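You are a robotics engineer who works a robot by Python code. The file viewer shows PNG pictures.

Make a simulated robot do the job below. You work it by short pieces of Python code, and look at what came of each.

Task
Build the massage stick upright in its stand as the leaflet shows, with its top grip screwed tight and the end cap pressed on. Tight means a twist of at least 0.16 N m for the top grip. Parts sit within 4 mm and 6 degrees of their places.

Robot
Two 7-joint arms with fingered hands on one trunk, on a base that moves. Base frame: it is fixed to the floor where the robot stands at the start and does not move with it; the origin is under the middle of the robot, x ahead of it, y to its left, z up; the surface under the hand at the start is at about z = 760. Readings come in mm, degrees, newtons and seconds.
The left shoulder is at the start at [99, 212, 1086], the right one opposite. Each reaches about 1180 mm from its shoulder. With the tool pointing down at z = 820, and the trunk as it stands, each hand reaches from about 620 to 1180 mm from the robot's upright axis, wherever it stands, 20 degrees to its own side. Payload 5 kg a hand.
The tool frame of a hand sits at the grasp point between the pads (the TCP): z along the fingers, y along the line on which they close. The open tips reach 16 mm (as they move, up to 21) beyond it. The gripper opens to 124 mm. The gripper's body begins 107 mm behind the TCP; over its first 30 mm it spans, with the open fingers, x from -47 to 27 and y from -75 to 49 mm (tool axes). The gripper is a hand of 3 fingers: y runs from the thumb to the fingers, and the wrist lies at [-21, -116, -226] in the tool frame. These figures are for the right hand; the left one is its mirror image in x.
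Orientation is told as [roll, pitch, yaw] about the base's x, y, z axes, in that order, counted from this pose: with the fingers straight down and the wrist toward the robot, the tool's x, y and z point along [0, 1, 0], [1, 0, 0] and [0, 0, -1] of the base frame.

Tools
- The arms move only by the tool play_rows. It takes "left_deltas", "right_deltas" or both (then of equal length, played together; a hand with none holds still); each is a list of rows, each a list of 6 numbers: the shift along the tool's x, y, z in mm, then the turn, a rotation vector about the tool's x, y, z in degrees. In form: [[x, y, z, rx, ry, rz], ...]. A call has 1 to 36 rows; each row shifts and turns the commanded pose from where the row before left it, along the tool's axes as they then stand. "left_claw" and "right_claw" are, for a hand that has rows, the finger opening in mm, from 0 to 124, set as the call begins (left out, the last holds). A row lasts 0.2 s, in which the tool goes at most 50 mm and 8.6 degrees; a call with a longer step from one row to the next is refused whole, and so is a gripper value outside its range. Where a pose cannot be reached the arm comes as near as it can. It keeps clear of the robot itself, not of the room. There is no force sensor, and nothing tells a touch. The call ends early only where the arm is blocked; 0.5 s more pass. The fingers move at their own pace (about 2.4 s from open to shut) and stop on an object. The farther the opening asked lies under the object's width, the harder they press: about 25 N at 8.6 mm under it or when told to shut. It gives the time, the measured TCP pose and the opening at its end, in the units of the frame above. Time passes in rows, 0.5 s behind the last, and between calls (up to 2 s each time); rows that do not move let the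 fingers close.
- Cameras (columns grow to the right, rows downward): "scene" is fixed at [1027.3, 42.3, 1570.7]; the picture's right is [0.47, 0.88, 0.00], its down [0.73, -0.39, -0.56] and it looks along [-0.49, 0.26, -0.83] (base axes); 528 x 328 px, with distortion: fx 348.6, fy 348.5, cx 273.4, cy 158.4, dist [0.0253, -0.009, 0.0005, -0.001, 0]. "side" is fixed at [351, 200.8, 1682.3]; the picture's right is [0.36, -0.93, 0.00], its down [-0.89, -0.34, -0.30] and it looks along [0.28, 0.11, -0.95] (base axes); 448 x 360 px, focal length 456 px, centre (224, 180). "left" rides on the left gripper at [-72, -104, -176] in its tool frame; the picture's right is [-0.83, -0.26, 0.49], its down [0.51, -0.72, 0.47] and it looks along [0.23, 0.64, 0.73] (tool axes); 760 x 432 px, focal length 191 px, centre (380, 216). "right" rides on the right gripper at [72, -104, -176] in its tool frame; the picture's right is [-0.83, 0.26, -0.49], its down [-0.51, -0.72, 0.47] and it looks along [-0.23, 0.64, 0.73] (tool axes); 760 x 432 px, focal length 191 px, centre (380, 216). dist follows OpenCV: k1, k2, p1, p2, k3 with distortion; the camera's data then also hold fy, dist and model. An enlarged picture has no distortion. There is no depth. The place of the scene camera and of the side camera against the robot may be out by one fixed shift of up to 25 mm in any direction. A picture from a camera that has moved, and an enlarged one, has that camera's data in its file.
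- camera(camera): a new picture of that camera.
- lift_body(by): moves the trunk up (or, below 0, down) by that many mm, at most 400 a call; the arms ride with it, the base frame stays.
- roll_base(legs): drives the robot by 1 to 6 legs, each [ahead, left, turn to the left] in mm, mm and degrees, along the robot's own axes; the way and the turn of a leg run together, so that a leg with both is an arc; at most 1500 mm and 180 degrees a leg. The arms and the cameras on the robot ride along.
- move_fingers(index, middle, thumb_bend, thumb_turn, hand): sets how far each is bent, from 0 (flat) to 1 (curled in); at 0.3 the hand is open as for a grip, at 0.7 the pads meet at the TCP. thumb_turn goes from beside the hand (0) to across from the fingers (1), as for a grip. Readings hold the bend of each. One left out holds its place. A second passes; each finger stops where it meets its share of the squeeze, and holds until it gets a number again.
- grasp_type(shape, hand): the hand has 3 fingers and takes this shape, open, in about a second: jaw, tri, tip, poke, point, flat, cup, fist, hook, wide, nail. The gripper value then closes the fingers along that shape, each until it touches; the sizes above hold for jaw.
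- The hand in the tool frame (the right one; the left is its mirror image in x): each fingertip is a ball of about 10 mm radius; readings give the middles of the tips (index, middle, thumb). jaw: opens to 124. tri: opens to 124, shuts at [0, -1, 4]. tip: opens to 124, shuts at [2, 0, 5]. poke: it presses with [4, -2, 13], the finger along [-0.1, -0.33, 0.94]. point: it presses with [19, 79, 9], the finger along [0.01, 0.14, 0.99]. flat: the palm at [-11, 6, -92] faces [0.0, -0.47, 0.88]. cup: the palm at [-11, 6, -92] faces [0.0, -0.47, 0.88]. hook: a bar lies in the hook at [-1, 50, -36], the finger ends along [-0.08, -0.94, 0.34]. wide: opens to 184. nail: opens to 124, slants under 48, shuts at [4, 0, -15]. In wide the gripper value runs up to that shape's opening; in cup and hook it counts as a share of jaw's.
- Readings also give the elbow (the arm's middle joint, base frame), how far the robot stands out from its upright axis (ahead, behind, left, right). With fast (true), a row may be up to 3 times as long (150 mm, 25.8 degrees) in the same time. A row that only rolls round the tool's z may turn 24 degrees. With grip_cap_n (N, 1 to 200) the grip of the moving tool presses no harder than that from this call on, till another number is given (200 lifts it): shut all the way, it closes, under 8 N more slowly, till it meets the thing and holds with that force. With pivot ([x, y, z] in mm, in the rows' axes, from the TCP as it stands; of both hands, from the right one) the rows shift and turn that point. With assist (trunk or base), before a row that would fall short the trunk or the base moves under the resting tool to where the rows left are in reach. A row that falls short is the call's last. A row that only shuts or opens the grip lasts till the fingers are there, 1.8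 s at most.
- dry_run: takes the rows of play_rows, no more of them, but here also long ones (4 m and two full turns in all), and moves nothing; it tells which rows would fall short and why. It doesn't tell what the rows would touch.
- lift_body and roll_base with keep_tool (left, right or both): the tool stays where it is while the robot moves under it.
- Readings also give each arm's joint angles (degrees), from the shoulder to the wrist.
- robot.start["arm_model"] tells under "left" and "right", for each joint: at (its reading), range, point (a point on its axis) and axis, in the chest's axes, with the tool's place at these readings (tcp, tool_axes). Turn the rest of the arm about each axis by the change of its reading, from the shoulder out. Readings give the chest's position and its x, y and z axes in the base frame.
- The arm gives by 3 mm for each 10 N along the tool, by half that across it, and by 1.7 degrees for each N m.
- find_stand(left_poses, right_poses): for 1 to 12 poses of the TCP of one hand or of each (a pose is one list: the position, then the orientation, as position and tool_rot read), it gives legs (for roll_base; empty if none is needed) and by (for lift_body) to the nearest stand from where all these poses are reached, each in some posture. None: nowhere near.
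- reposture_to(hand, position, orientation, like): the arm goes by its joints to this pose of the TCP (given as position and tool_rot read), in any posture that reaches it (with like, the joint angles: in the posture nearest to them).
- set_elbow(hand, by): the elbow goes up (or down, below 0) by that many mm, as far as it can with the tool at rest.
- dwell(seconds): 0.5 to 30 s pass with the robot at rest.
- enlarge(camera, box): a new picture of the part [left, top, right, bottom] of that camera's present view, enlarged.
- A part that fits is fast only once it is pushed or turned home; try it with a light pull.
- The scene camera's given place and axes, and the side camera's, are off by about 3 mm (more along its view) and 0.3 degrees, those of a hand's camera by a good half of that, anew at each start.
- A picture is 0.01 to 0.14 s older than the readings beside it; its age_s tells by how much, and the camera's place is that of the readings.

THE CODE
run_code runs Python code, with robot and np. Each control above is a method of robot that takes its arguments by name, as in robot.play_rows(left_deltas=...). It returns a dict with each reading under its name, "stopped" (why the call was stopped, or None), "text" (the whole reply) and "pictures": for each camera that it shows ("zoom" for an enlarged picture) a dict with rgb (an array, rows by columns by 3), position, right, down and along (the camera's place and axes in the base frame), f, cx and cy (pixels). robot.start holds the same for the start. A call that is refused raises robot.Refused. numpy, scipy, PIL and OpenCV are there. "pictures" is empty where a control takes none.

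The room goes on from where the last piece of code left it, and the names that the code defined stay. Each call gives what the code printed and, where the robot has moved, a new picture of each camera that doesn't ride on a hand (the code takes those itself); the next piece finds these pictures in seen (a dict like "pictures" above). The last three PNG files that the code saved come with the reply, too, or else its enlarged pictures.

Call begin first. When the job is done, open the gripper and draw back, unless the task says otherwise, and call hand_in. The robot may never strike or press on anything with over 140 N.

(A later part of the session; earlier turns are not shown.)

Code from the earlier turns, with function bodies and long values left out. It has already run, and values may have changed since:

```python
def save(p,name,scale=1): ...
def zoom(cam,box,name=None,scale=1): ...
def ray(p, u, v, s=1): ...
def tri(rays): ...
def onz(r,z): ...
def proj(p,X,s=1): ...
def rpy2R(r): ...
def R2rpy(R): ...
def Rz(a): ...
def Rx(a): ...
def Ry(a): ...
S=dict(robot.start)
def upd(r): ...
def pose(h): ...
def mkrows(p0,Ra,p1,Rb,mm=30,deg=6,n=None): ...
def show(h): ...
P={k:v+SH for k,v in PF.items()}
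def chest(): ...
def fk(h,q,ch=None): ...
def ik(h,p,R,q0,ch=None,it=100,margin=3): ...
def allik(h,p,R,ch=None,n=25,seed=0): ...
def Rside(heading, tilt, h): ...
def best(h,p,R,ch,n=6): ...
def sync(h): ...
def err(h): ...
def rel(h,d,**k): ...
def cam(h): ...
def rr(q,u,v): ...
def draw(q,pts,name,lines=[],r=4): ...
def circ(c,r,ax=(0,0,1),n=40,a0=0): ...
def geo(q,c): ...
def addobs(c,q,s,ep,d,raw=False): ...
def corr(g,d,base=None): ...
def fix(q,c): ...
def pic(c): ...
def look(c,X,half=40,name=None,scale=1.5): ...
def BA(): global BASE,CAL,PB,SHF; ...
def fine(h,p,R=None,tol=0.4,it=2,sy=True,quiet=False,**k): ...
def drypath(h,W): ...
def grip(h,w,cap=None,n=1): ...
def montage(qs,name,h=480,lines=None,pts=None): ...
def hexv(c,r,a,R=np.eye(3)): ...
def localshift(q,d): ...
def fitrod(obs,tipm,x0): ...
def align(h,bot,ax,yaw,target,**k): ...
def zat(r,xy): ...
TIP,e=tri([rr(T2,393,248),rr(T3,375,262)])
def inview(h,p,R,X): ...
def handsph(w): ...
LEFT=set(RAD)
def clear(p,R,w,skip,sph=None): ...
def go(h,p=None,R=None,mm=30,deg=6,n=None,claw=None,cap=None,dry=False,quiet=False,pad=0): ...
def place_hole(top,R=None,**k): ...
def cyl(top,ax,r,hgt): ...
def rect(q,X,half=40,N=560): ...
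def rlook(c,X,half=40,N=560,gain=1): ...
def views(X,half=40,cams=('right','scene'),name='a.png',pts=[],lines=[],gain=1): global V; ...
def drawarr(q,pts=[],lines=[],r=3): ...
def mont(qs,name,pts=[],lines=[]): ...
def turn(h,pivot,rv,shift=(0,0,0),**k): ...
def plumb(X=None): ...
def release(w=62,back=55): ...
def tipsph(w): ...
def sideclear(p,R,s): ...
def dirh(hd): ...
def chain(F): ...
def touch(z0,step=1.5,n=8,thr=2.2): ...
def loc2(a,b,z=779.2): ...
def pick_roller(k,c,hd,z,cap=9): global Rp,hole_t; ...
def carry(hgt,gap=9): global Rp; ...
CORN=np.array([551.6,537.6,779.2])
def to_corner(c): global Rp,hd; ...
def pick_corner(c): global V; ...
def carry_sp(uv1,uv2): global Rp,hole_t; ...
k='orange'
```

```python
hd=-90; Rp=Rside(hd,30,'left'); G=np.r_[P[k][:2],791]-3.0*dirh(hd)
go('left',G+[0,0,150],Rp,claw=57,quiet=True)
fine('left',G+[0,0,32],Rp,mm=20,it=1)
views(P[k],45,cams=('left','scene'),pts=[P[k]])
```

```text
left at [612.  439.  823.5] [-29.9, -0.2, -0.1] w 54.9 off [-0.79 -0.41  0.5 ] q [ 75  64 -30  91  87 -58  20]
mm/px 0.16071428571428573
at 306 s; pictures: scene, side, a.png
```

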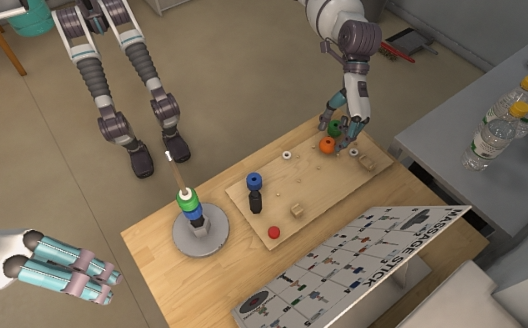

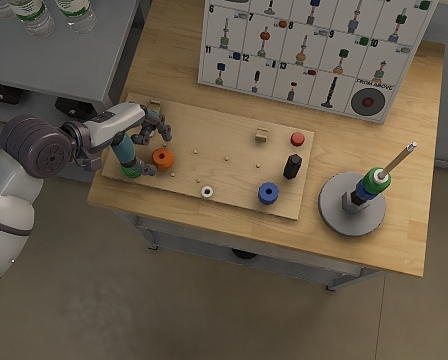

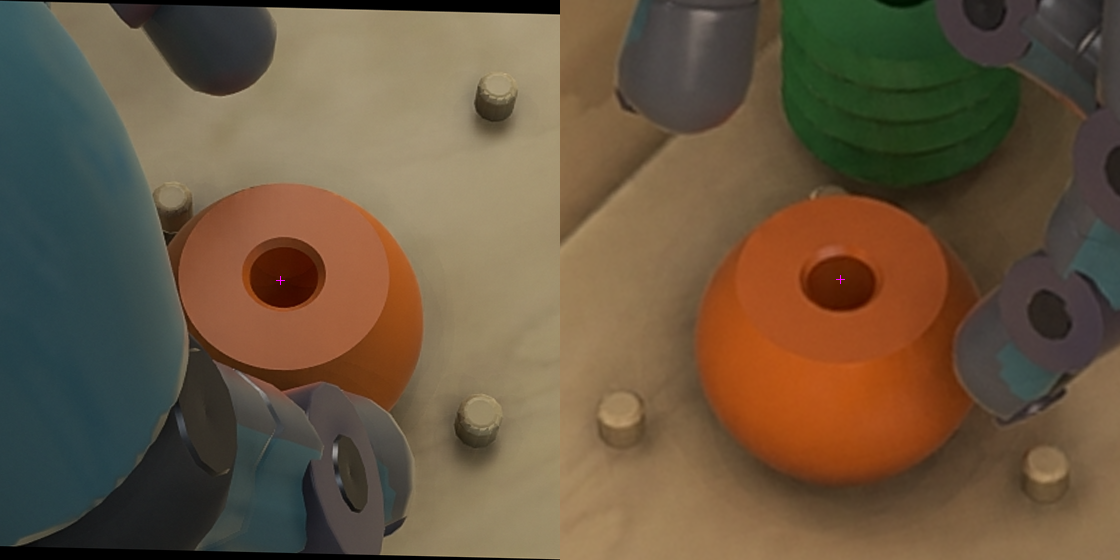

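```python
c=loc2((284,274),(841,278),804); grip('left',61,n=2)
pick_roller('orange',c,hd,790.5,cap=9)
```

```text
[array([613.69, 435.52, 804.  ]), array([612.6 , 436.81, 804.  ])]
left w 59.8 tips [[-0.5, 38.5, 4.9], [13.3, -4.3, -56.5], [0.6, -40.5, 4.3]] p [612.2, 439.0, 823.3] [-29.9, -0.1, -0.1]
left at [612.9 438.2 790. ] [-29.9, -0.1, -0.1] w 59.8 off [-0.25 -0.97 -0.5 ] q [ 73  63 -30  90  87 -56  18]
left w 40.7 tips [[-0.9, 29.4, 5.3], [12.9, -4.7, -69.1], [-0.4, -33.0, 3.1]] p [612.9, 438.2, 790.1] [-29.9, -0.1, -0.1]
left at [613.4, 438.1, 814.5] [-29.9, -0.1, -0.1] w 39.4 err [ 0.5 -0.1 -0.6] [0. 0. 0.] q [ 75  64 -30  90  87 -58  20]
[[-0.9, 29.4, 5.3], [13.2, -2.6, -71.3], [1.0, -34.2, 4.3]]
at 312 s; pictures: scene, side, b.png
```

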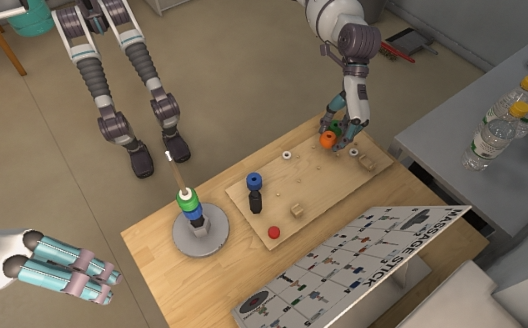

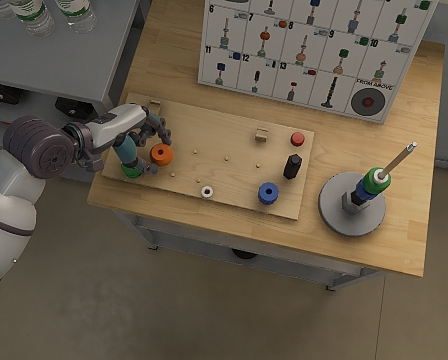

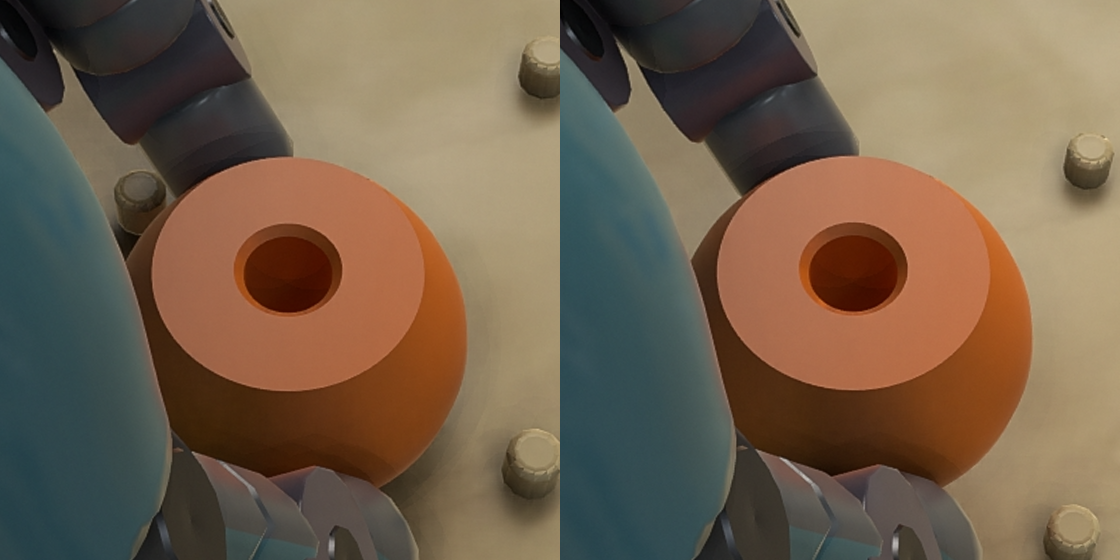

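```python
carry(35)
```

```text
left at [ 669.7   41.3 1126.6] [-29.6, -0.4, 29.8] w 38.3 off [ 0.69  0.02 -0.4 ] q [ 118   27  -49   98   46 -100   90]
mm/px 0.14285714285714285
at 319 s; pictures: scene, side, a.png
```

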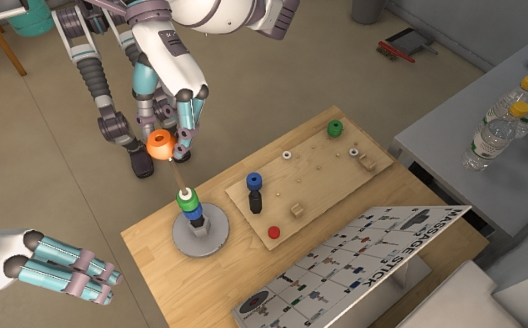

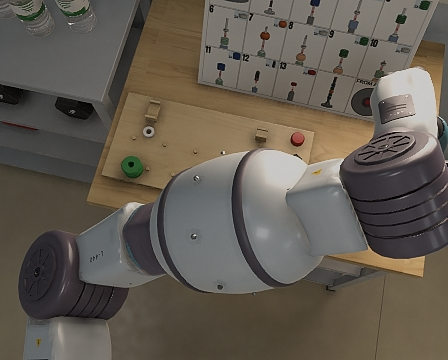

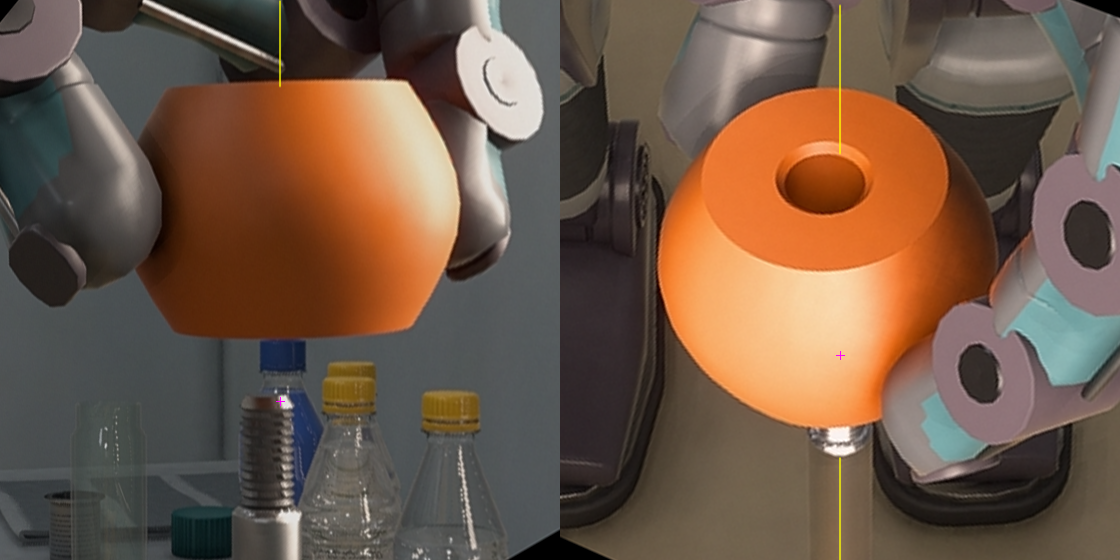

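```python
sync('left'); turn('left',TIP+[3.7,-0.7,9],[-2,1,0],[-3.4,0.9,-6],mm=3,deg=2)
views(TIP+[0,0,12],40,pts=[TIP],lines=plumb())
```

```text
left at [668.5, 40.5, 1119.9] [-31.0, 1.8, 29.8] w 38.3 err [ 1.84 -2.42 -0.68] [-0.31  0.21  0.02] q [ 116   27  -48   99   47 -100   90]
mm/px 0.14285714285714285
at 320 s; pictures: scene, side, a.png
```

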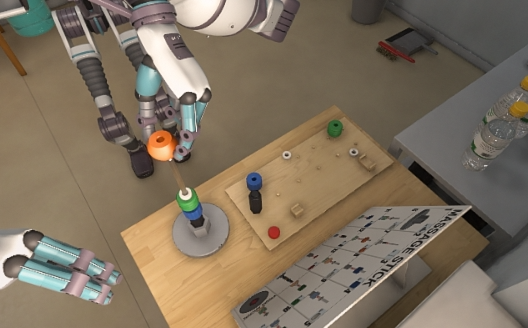

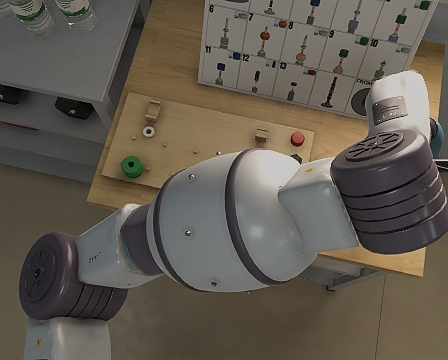

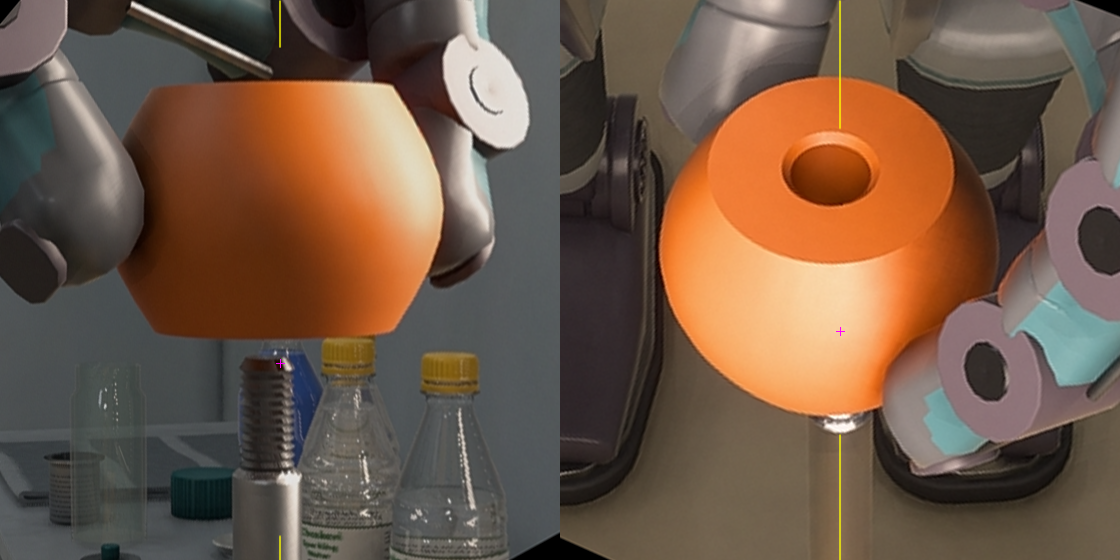

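```python
rel('left',[-1.3,1.2,-1.5],mm=3,quiet=True); rel('left',[0,0,-12],mm=3)
views(TIP+[0,0,3],40,pts=[TIP],lines=plumb())
```

```text
left at [666.5, 42.1, 1105.6] [-31.0, 1.8, 29.8] w 38.3 err [ 1.14 -2.02 -1.48] [-0.31  0.21  0.02] q [115  28 -48 100  46 -99  91]
mm/px 0.14285714285714285
at 322 s; pictures: scene, side, a.png
```

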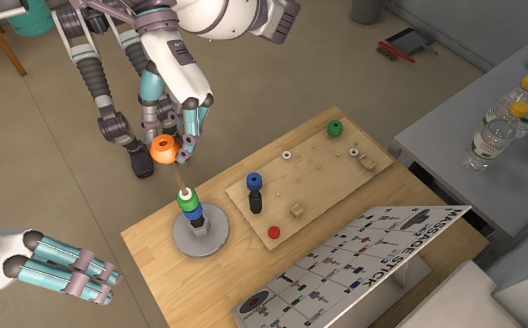

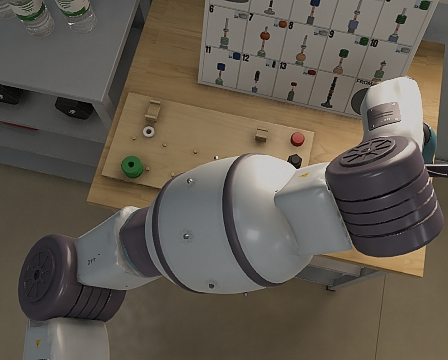

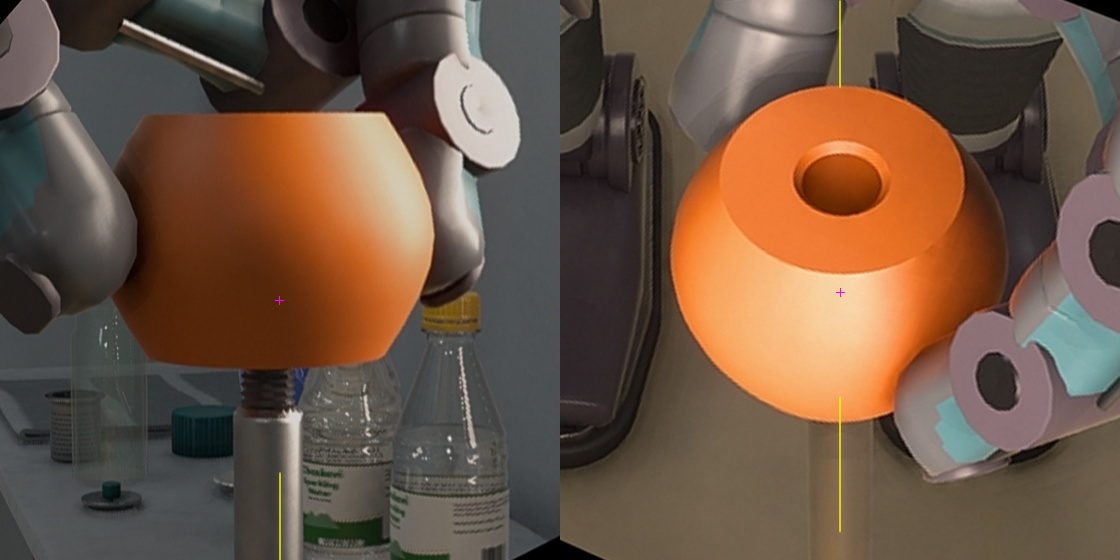

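```python
rel('left',[0,0,-45],mm=3.5); a=rlook('scene',TIP-[0,0,15],42)
rel('left',[0,0,-85],mm=8)
b=rlook('right',[670,40,970],42); mont([a,b],'a.png',[TIP,[670,40,991.5]])
```

```text
left at [665.7, 43.7, 1061.4] [-31.0, 1.8, 29.8] w 38.3 err [ 0.34 -0.42 -0.68] [-0.31  0.21  0.02] q [111  29 -49 102  44 -96  92]
left at [666.2, 44.1, 976.1] [-31.0, 1.8, 29.8] w 38.3 err [ 0.84 -0.02 -0.98] [-0.31  0.21  0.02] q [104  31 -51 105  40 -92  94]
at 327 s; pictures: scene, side, a.png
```

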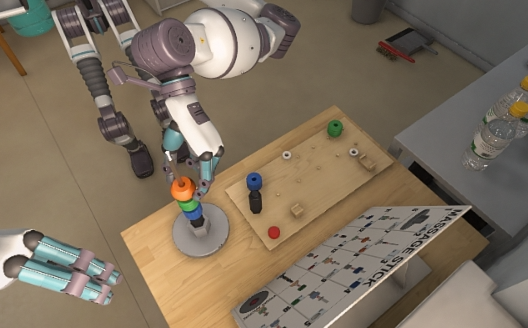

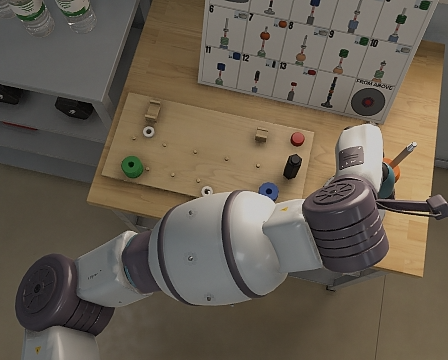

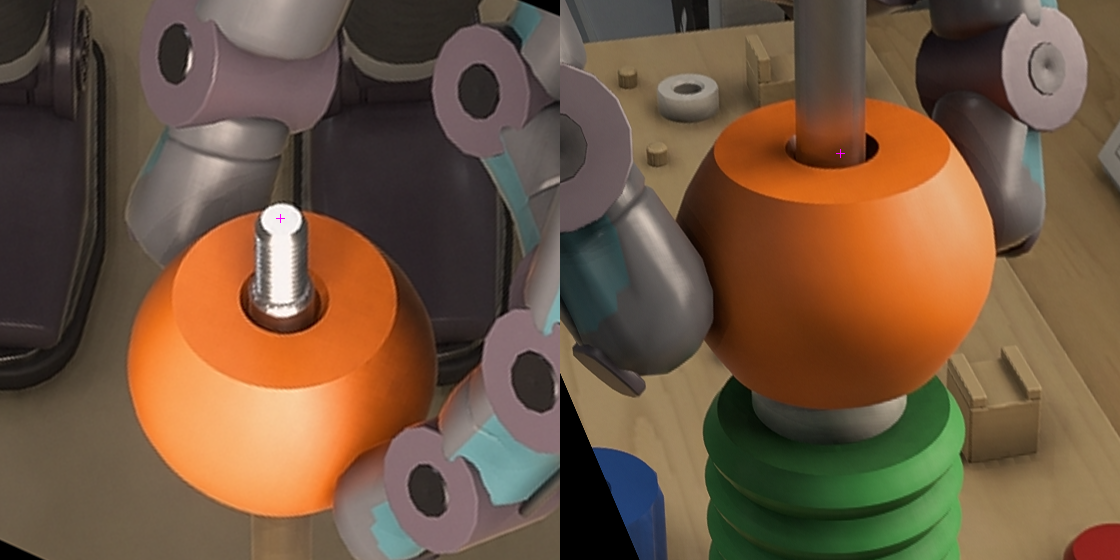

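```python
rel('left',[0,0,-1],quiet=True); release(68); rel('left',[0,60,30],quiet=True)
views([650,505,779],75,cams=('side','scene'),name='a.png',pts=[P['sp2']])
k='sp2'
for hd in [0,10,20]:
    R=Rside(hd,25,'left'); G=np.r_[P[k][:2],787.5]-2.5*dirh(hd); print(hd,clear(G,R,32,k,tipsph(32)),clear(G+52*dirh(hd+90),R,20,k,tipsph(20)),sideclear(G+52*dirh(hd+90),R,tipsph(34)))
R=Rside(10,25,'left'); drypath('left',[(G+[0,0,130],R),(G,R),(G+52*dirh(100),R)])
```

```text
left w 66.5 tips [[0.3, 43.2, 5.0], [12.7, -4.4, -57.5], [0.3, -44.9, 3.6]] p [666.5, 41.3, 975.3] [-31.1, 1.8, 29.8]
mm/px 0.26785714285714285
0 (np.float64(7.0), 'peg') (np.float64(10.4), 'peg') 22.4
10 (np.float64(7.2), 'peg') (np.float64(5.8), 'peg') 35.2
20 (np.float64(3.9), 'peg') (np.float64(1.7), 'peg') 50.2
5 every row is in reach
left fingertips at the last pose, as now bent (base frame): [[643.0, 585.0, 784.0], [614.0, 531.0, 835.0], [657.0, 498.0, 786.0]]
at 332 s; pictures: scene, side, a.png
```

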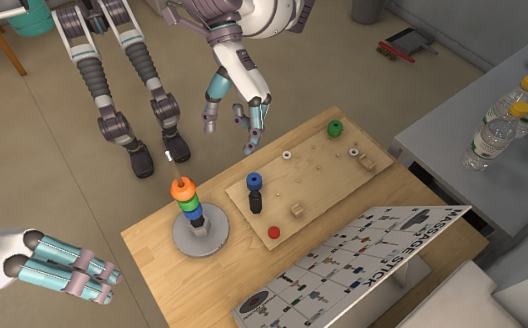

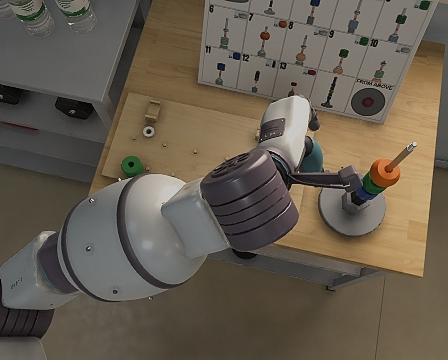

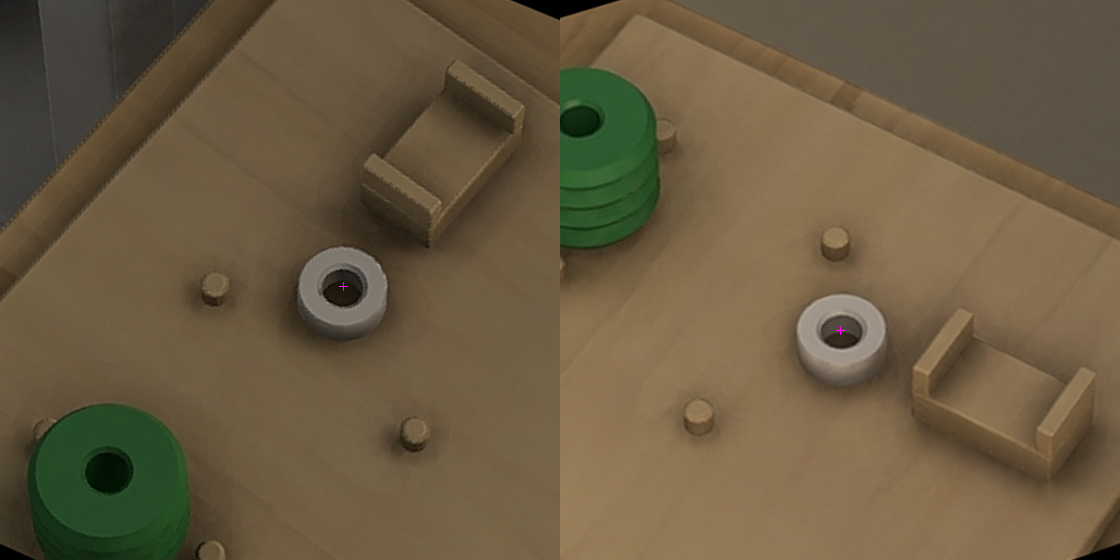

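```python
hd=2; Rp=Rside(hd,25,'left'); G=np.r_[P[k][:2],787.5]-2.7*dirh(hd)
go('left',[650,330,980],Rside(-30,28,'left'),claw=32,quiet=True)
go('left',G+[0,0,70],Rp,quiet=True)
fine('left',G+[0,0,14],Rp,mm=15,it=1)
fine('left',G,Rp,mm=4,it=1)
grip('left',17,cap=3,n=3)
a=rlook('left',P[k],35)
sync('left'); d=51*dirh(92); rel('left',d,mm=4)
views(P[k]+d,40,cams=('left','scene'),name='a.png',pts=[P[k]+d])
```

```text
left at [658.5 491.2 802.2] [-25.0, 0.0, 91.9] w 33.2 off [ 0.2  -0.57  0.7 ] q [  90   53  -49   95   25 -102  123]
left at [658.4 492.2 788.8] [-25.0, 0.2, 92.4] w 33.2 off [0.1  0.43 1.3 ] q [  89   53  -49   95   25 -101  124]
left w 20.0 tips [[-2.4, 17.9, 5.8], [12.1, -4.1, -63.9], [-0.6, -17.2, 3.1]] p [658.3, 492.1, 789.0] [-25.0, 0.1, 92.4]
left at [656.0, 542.0, 788.1] [-24.9, 0.2, 92.6] w 20.0 err [-0.52 -1.07 -0.9 ] [-0.1  0.1  0.2] q [ 88  56 -48  93  26 -97 122]
mm/px 0.14285714285714285
at 344 s; pictures: scene, side, a.png
```

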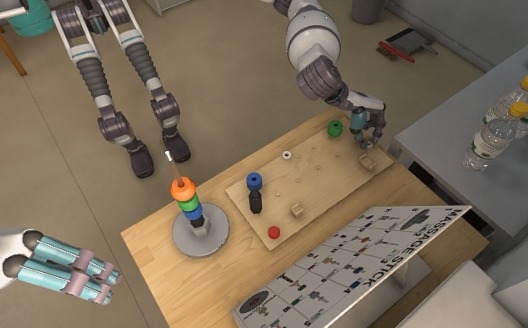

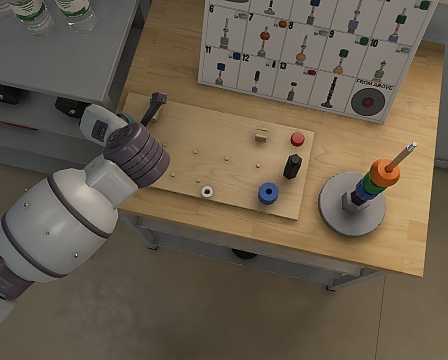

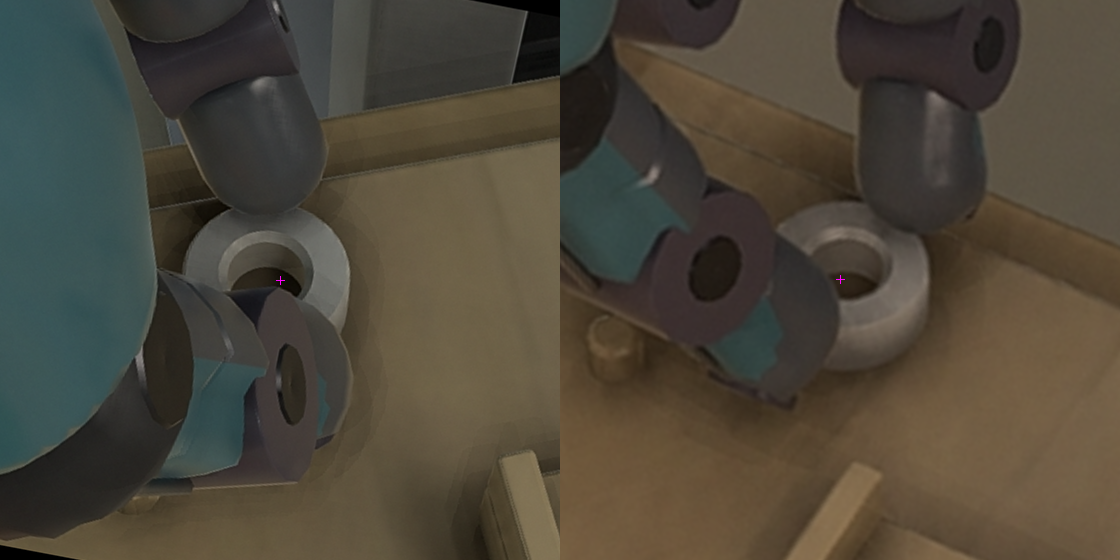

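```python
c=loc2((266,273),(848,264))
grip('left',33,n=2); sync('left'); rel('left',[0,0,45],mm=12,quiet=True)
hd=-86; Rp=Rside(hd,30,'left'); G=np.r_[c[:2],787.5]-2.9*dirh(hd)
go('left',G+[0,0,50],Rp,quiet=True)
fine('left',G+[0,0,14],Rp,mm=15,it=1)
fine('left',G,Rp,mm=4,it=1)
grip('left',16,cap=3,n=3)
d=CORN-c; d[2]=0
sync('left'); rel('left',d*0.5+[0,0.5,-0.5],mm=4)
views(c+d*0.5,40,cams=('side','scene'),name='a.png',pts=[c+d*0.5])
```

```text
[array([657.29, 544.14, 779.2 ]), array([658.33, 545.93, 779.2 ])]
left w 30.7 tips [[-0.8, 27.8, 6.3], [11.5, -3.2, -57.7], [-0.5, -28.4, 3.0]] p [655.5, 542.3, 787.4] [-25.1, 0.2, 92.5]
left at [658.7 548.2 801.4] [-29.7, 0.1, 4.1] w 30.6 off [ 1.09  0.27 -0.1 ] q [ 86  64 -40  72  96 -57   7]
left at [657.9 549.6 787.7] [-30.5, 0.0, 4.1] w 30.6 off [0.29 1.67 0.2 ] q [ 84  63 -39  71  96 -56   6]
left w 15.4 tips [[-3.8, 15.4, 3.8], [11.7, -4.5, -62.7], [-0.5, -18.2, 3.2]] p [657.7, 549.8, 787.7] [-30.5, 0.0, 4.2]
left at [604.3, 547.4, 786.7] [-30.5, 0.0, 4.2] w 15.7 err [-0.29  0.82 -0.5 ] [0. 0. 0.] q [ 77  71 -38  81 100 -51   8]
mm/px 0.14285714285714285
at 359 s; pictures: scene, side, a.png
```

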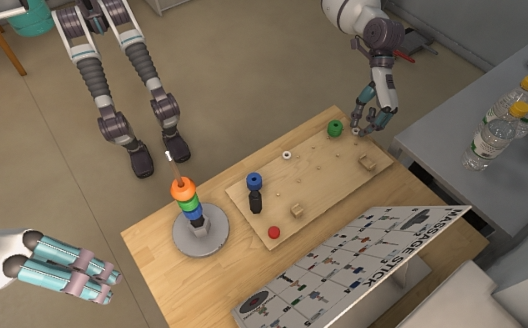

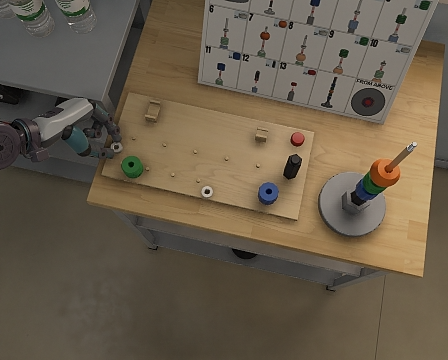

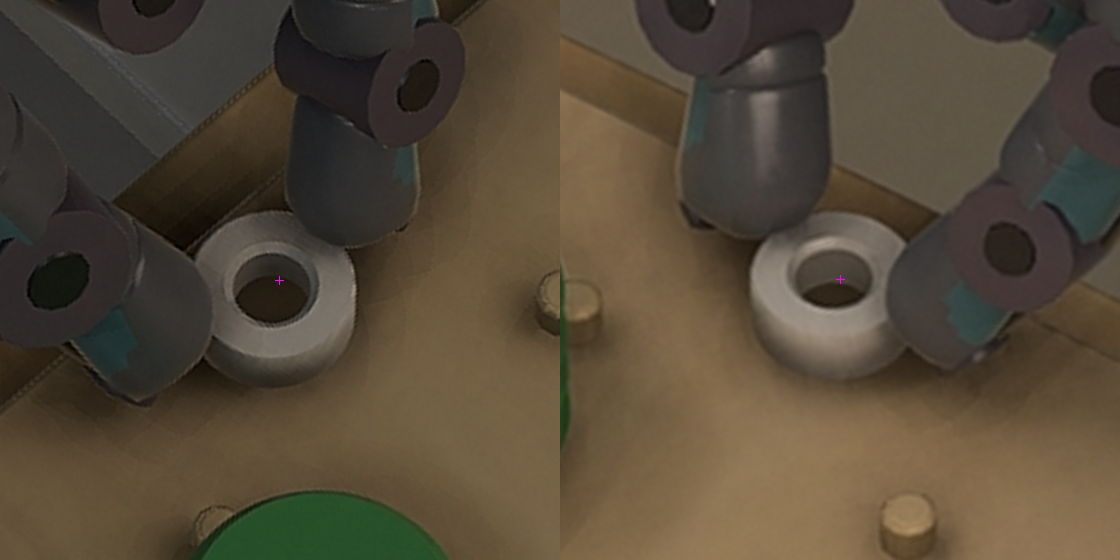

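```python
to_corner(loc2((272,283),(833,275))-[0.8,0,0])
```

```text
[array([603.5 , 541.59, 779.2 ]), array([603.34, 541.37, 779.2 ])]
left at [552.3, 543.5, 786.8] [-30.5, 0.0, 4.2] w 15.6 err [-1.27  0.8  -0.4 ] [0. 0. 0.] q [ 69  78 -37  89 105 -45  10]
left w 35.4 tips [[-0.7, 26.9, 4.6], [12.1, -3.9, -57.5], [0.6, -27.6, 3.3]] p [552.4, 543.4, 787.0] [-30.5, 0.1, 4.2]
left at [549.  541.  796.9] [-30.3, -0.2, 52.7] w 35.6 off [-0.44  1.78 -0.1 ] q [ 69  84 -42 112  43 -54 104]
mm/px 0.125
at 369 s; pictures: scene, side, a.png
```

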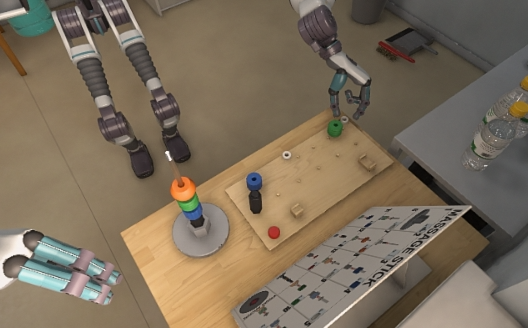

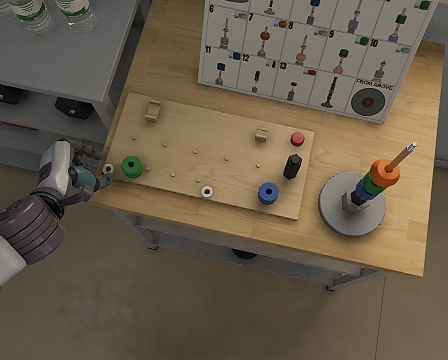

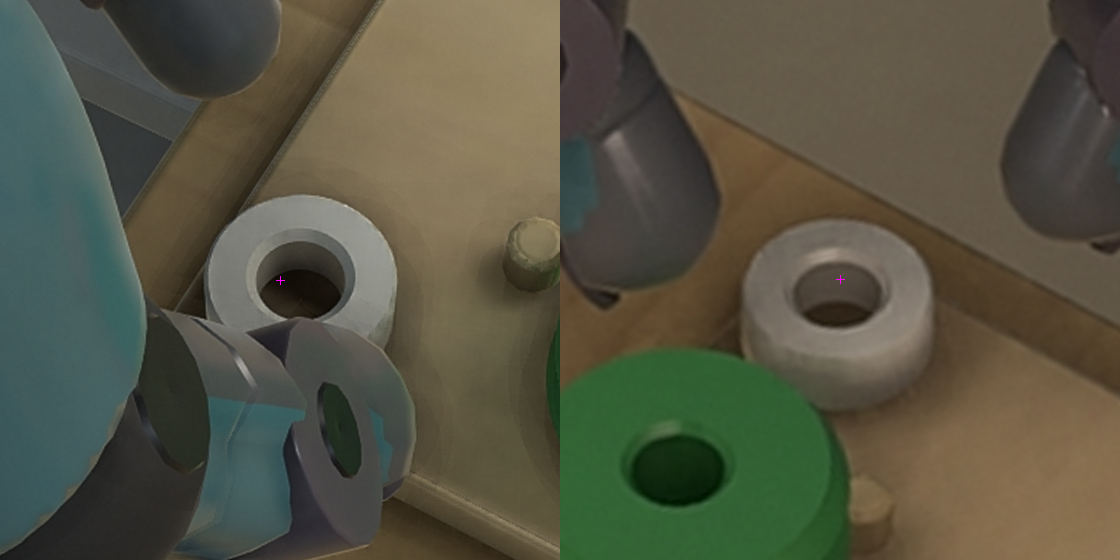

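```python
c=loc2((301,278),(837,289)); pick_corner(c-0.5*dirh(hd))
```

```text
[array([553.41, 535.68, 779.2 ]), array([552.38, 536.26, 779.2 ])]
left at [550.  536.8 782. ] [-30.0, 0.2, 53.1] w 35.6 off [-0.18 -1.22  0.5 ] q [ 69  83 -42 111  42 -54 105]
left w 17.6 tips [[-1.7, 24.2, 4.9], [12.1, -3.9, -57.5], [-0.6, -17.0, 5.4]] p [550.1, 536.2, 782.9] [-30.0, 0.4, 53.0]
left at [550.7, 538.8, 792.1] [-30.0, 0.2, 53.1] w 18.2 err [ 0.6  2.6 -0.8] [ 0.16 -0.12  0.1 ] q [ 69  83 -42 111  43 -55 104]
[[-1.7, 24.2, 4.9], [11.9, -4.8, -67.0], [0.1, -12.0, 4.2]]
at 374 s; pictures: scene, side, a.png
```

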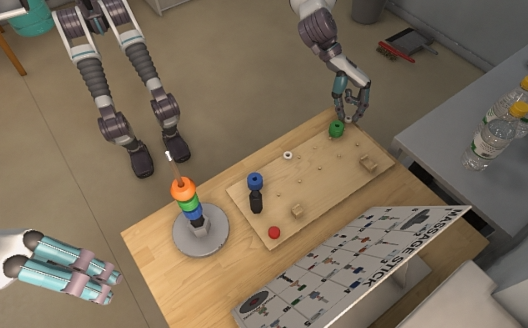

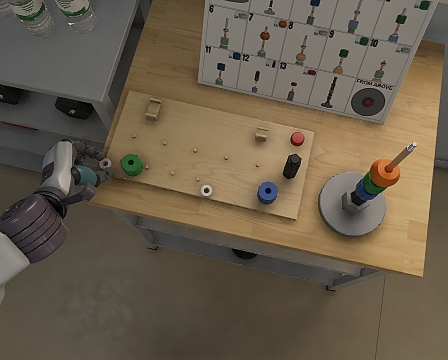

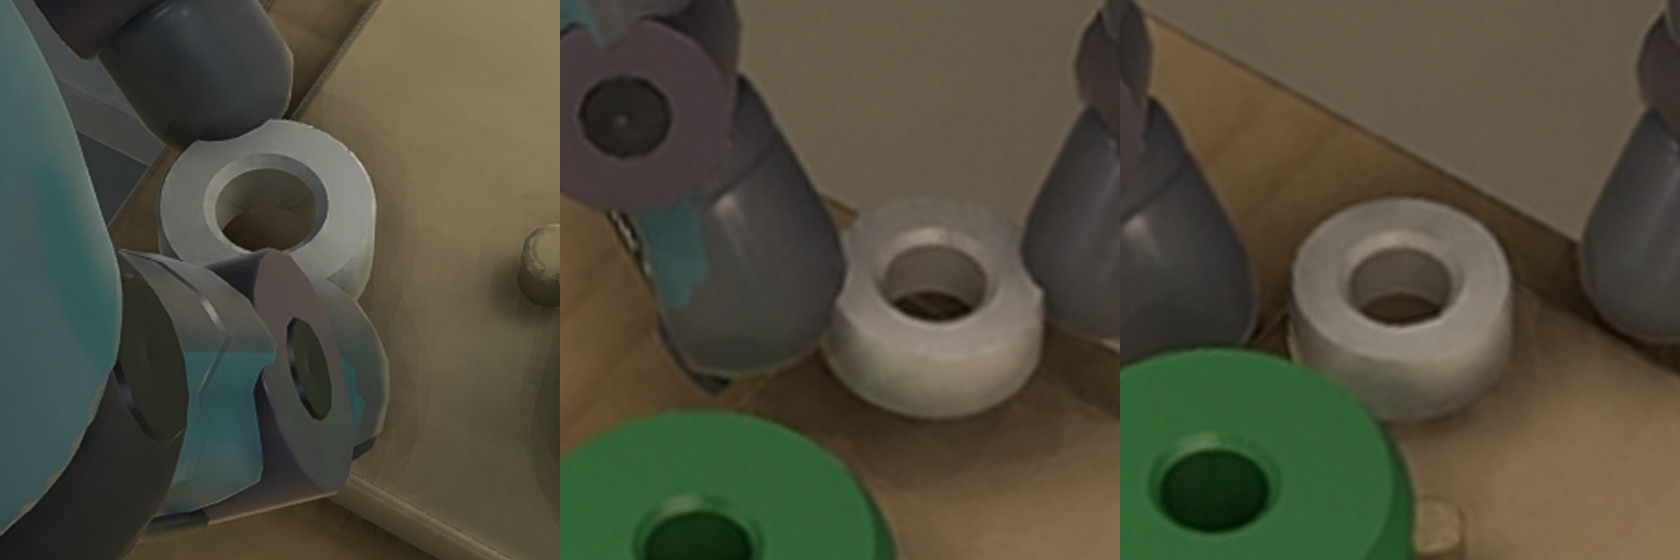

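```python
X=c+[0,0,9]
upd(robot.dwell(seconds=3)); print(S['left_fingertips'],S['left_width'])
V=[rlook('left',X,30),rlook('scene',X,30)]; mont(V,'a.png')
```

```text
[[-1.7, 24.2, 4.9], [11.4, -2.7, -71.0], [-0.7, -14.1, 3.5]] 19.2
at 377 s; pictures: scene, side, a.png
```

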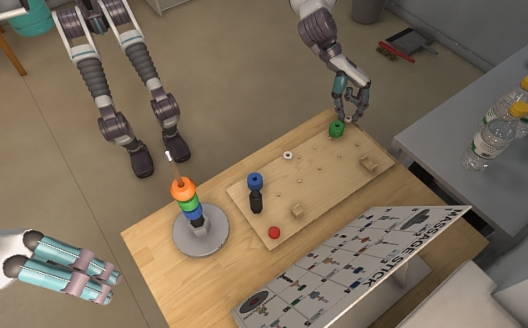

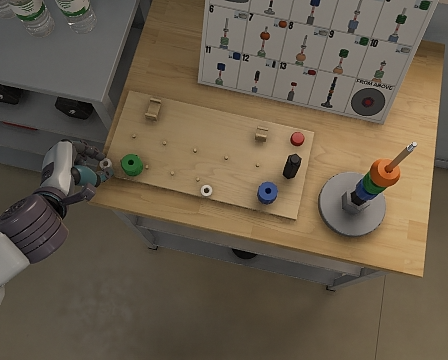

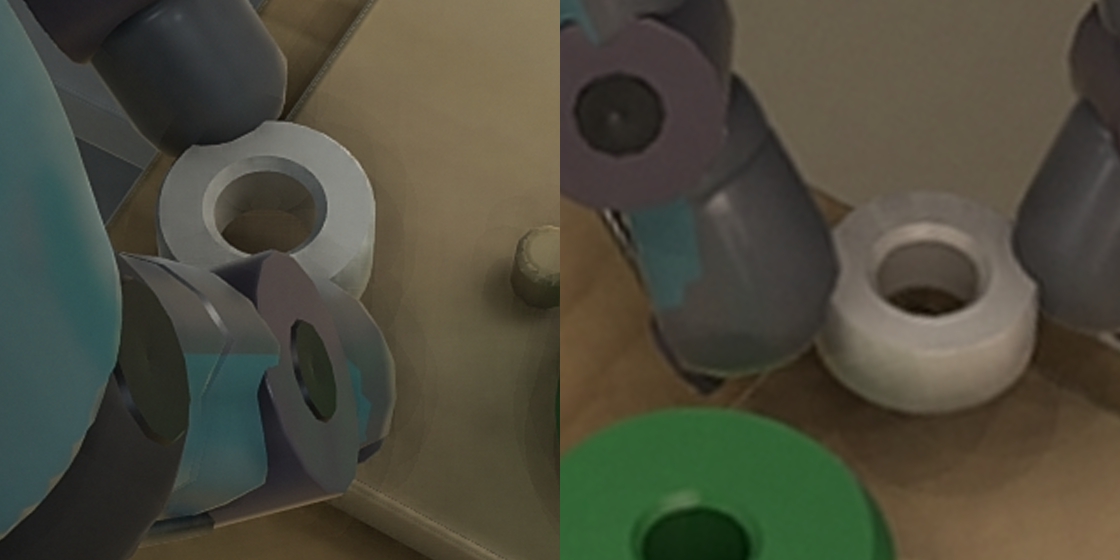

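```python
carry_sp((265,208),(927,269)); LEFT.discard('sp2')
```

```text
[558.84 542.88 788.78] [0.32, 0.32] [-2.04  8.22  4.75]
left at [ 661.    40.2 1116.9] [-30.0, 0.1, 29.8] w 19.2 off [-0.06  1.05 -1.1 ] q [ 117   28  -50  100   46 -100   91]
mm/px 0.125
at 385 s; pictures: scene, side, a.png
```

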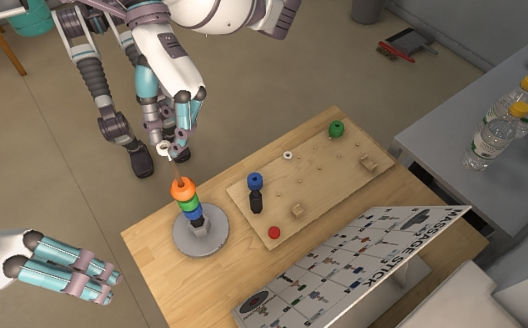

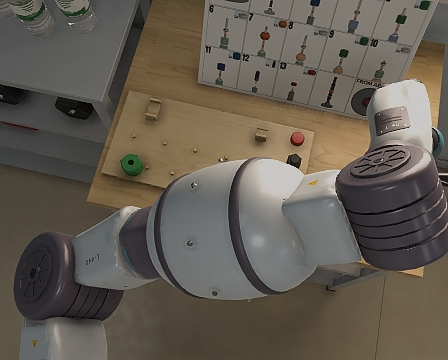

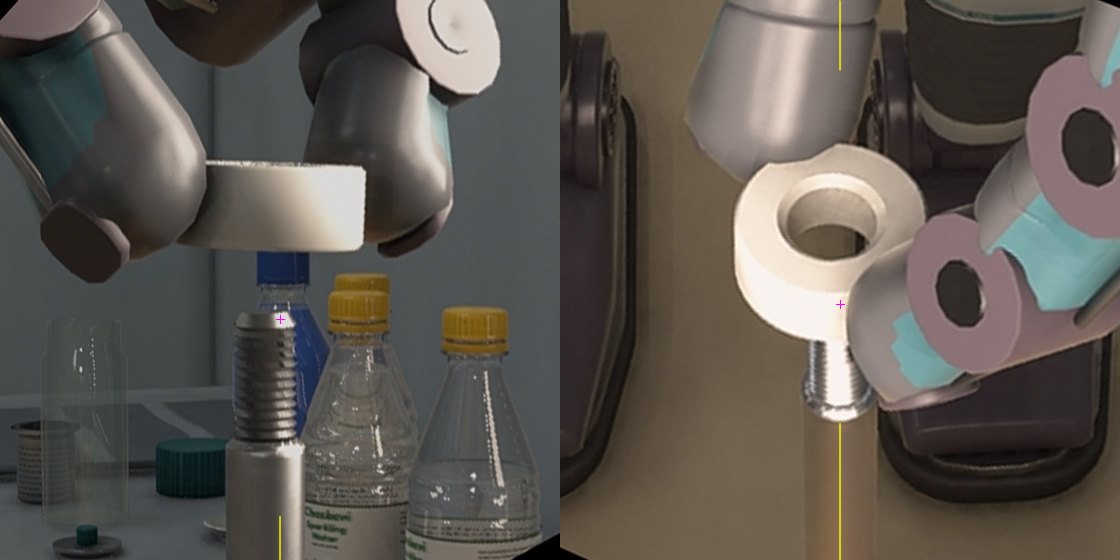

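```python
sync('left'); turn('left',TIP+[0,0,12],[0,-2,0],[-0.2,1.0,-5],mm=3,quiet=True); rel('left',[0,0,-11],mm=2.5)
views(TIP,30,pts=[TIP])
```

```text
left at [659.7, 39.3, 1100.1] [-30.9, -1.5, 29.8] w 19.2 err [-0.83 -1.9  -0.47] [ 0.01  0.16 -0.01] q [116  29 -51 103  44 -98  93]
mm/px 0.10714285714285714
at 387 s; pictures: scene, side, a.png
```

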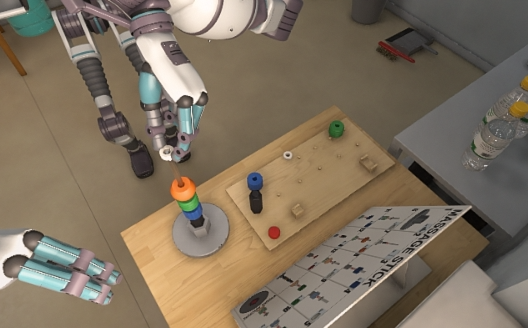

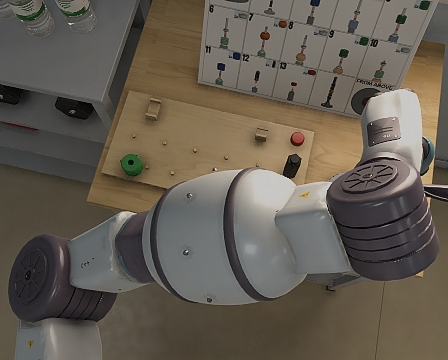

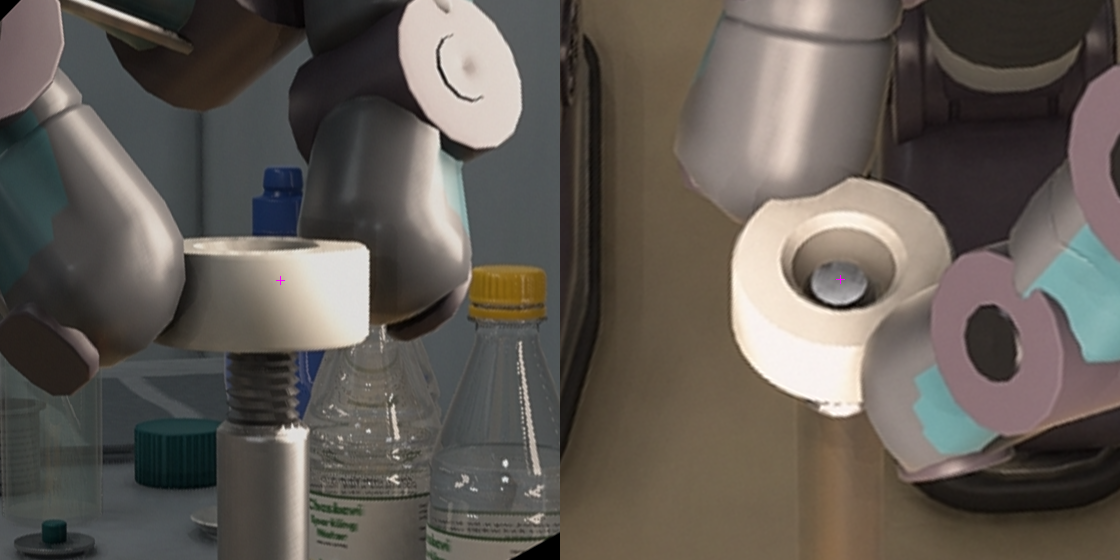

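```python
rel('left',[0.5,-0.3,-5],mm=3,quiet=True); rel('left',[0,0,-22],mm=2.5); a=rlook('scene',TIP-[0,0,15],35)
rel('left',[0,0,-70],mm=8)
b=rlook('right',[670,40,995],35); mont([a,b],'a.png',[TIP,[670,40,1001]])
```

```text
left at [660.1, 39.5, 1072.6] [-30.9, -1.5, 29.8] w 19.2 err [-0.93 -1.4  -0.97] [ 0.01  0.16 -0.01] q [113  30 -51 104  43 -96  93]
left at [660.4, 38.5, 1002.2] [-31.1, -1.5, 29.9] w 19.2 err [-0.63 -2.4  -1.37] [-0.16  0.06  0.08] q [108  32 -54 107  39 -92  95]
at 392 s; pictures: scene, side, a.png
```

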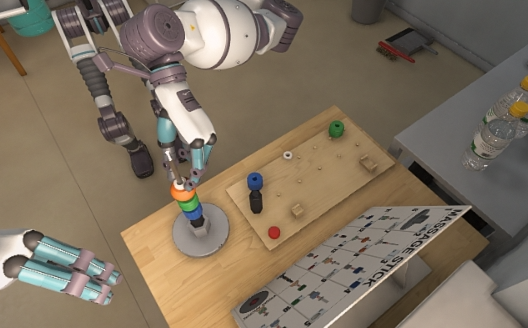

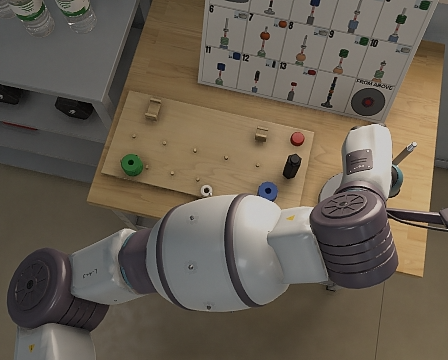

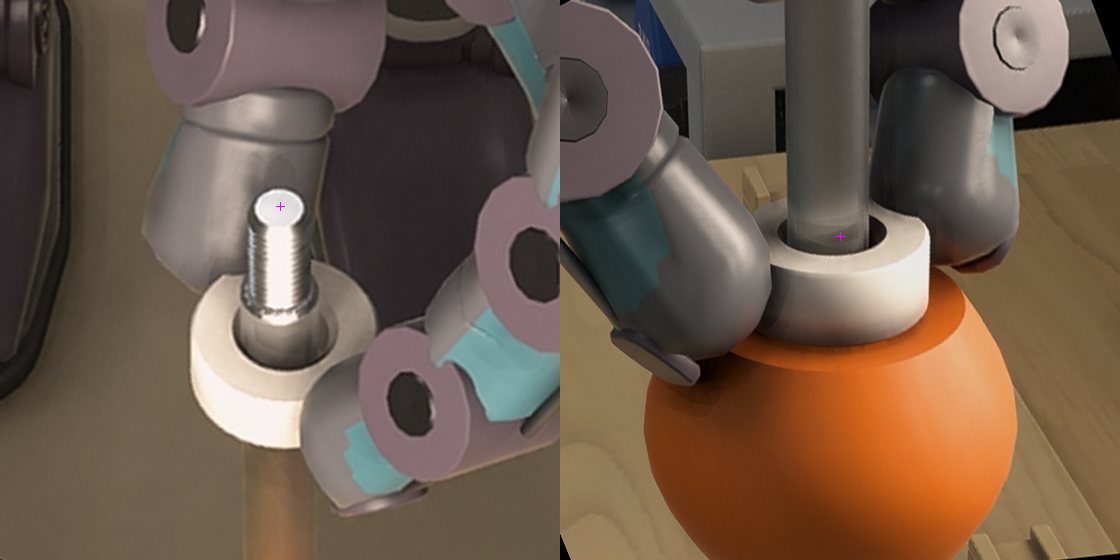

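```python
release(44); rel('left',[0,60,30],quiet=True)
k='greenA'; hd=-70; Rp=Rside(hd,30,'left')
go('left',[640,400,960],Rp,claw=55,quiet=True)
go('left',[585,495,880],Rp,quiet=True)
views([565,500,790],70,cams=('left','scene'),name='a.png',pts=[P['greenA'],P['tray2']])
views([640,240,790],110,cams=('side','scene'),name='b.png',pts=[P['sp4'],P['blueB'],P['grip'],P['tray4']])
V2=V; V=[rlook('left',[565,500,790],70),rlook('scene',[565,500,790],70)]
```

```text
left w 43.3 tips [[0.1, 32.6, 4.9], [11.7, -5.2, -56.1], [-0.6, -32.6, 4.1]] p [660.3, 38.3, 1002.3] [-31.0, -1.5, 29.8]
mm/px 0.25
mm/px 0.39285714285714285
at 401 s; pictures: scene, side, a.png, b.png
```

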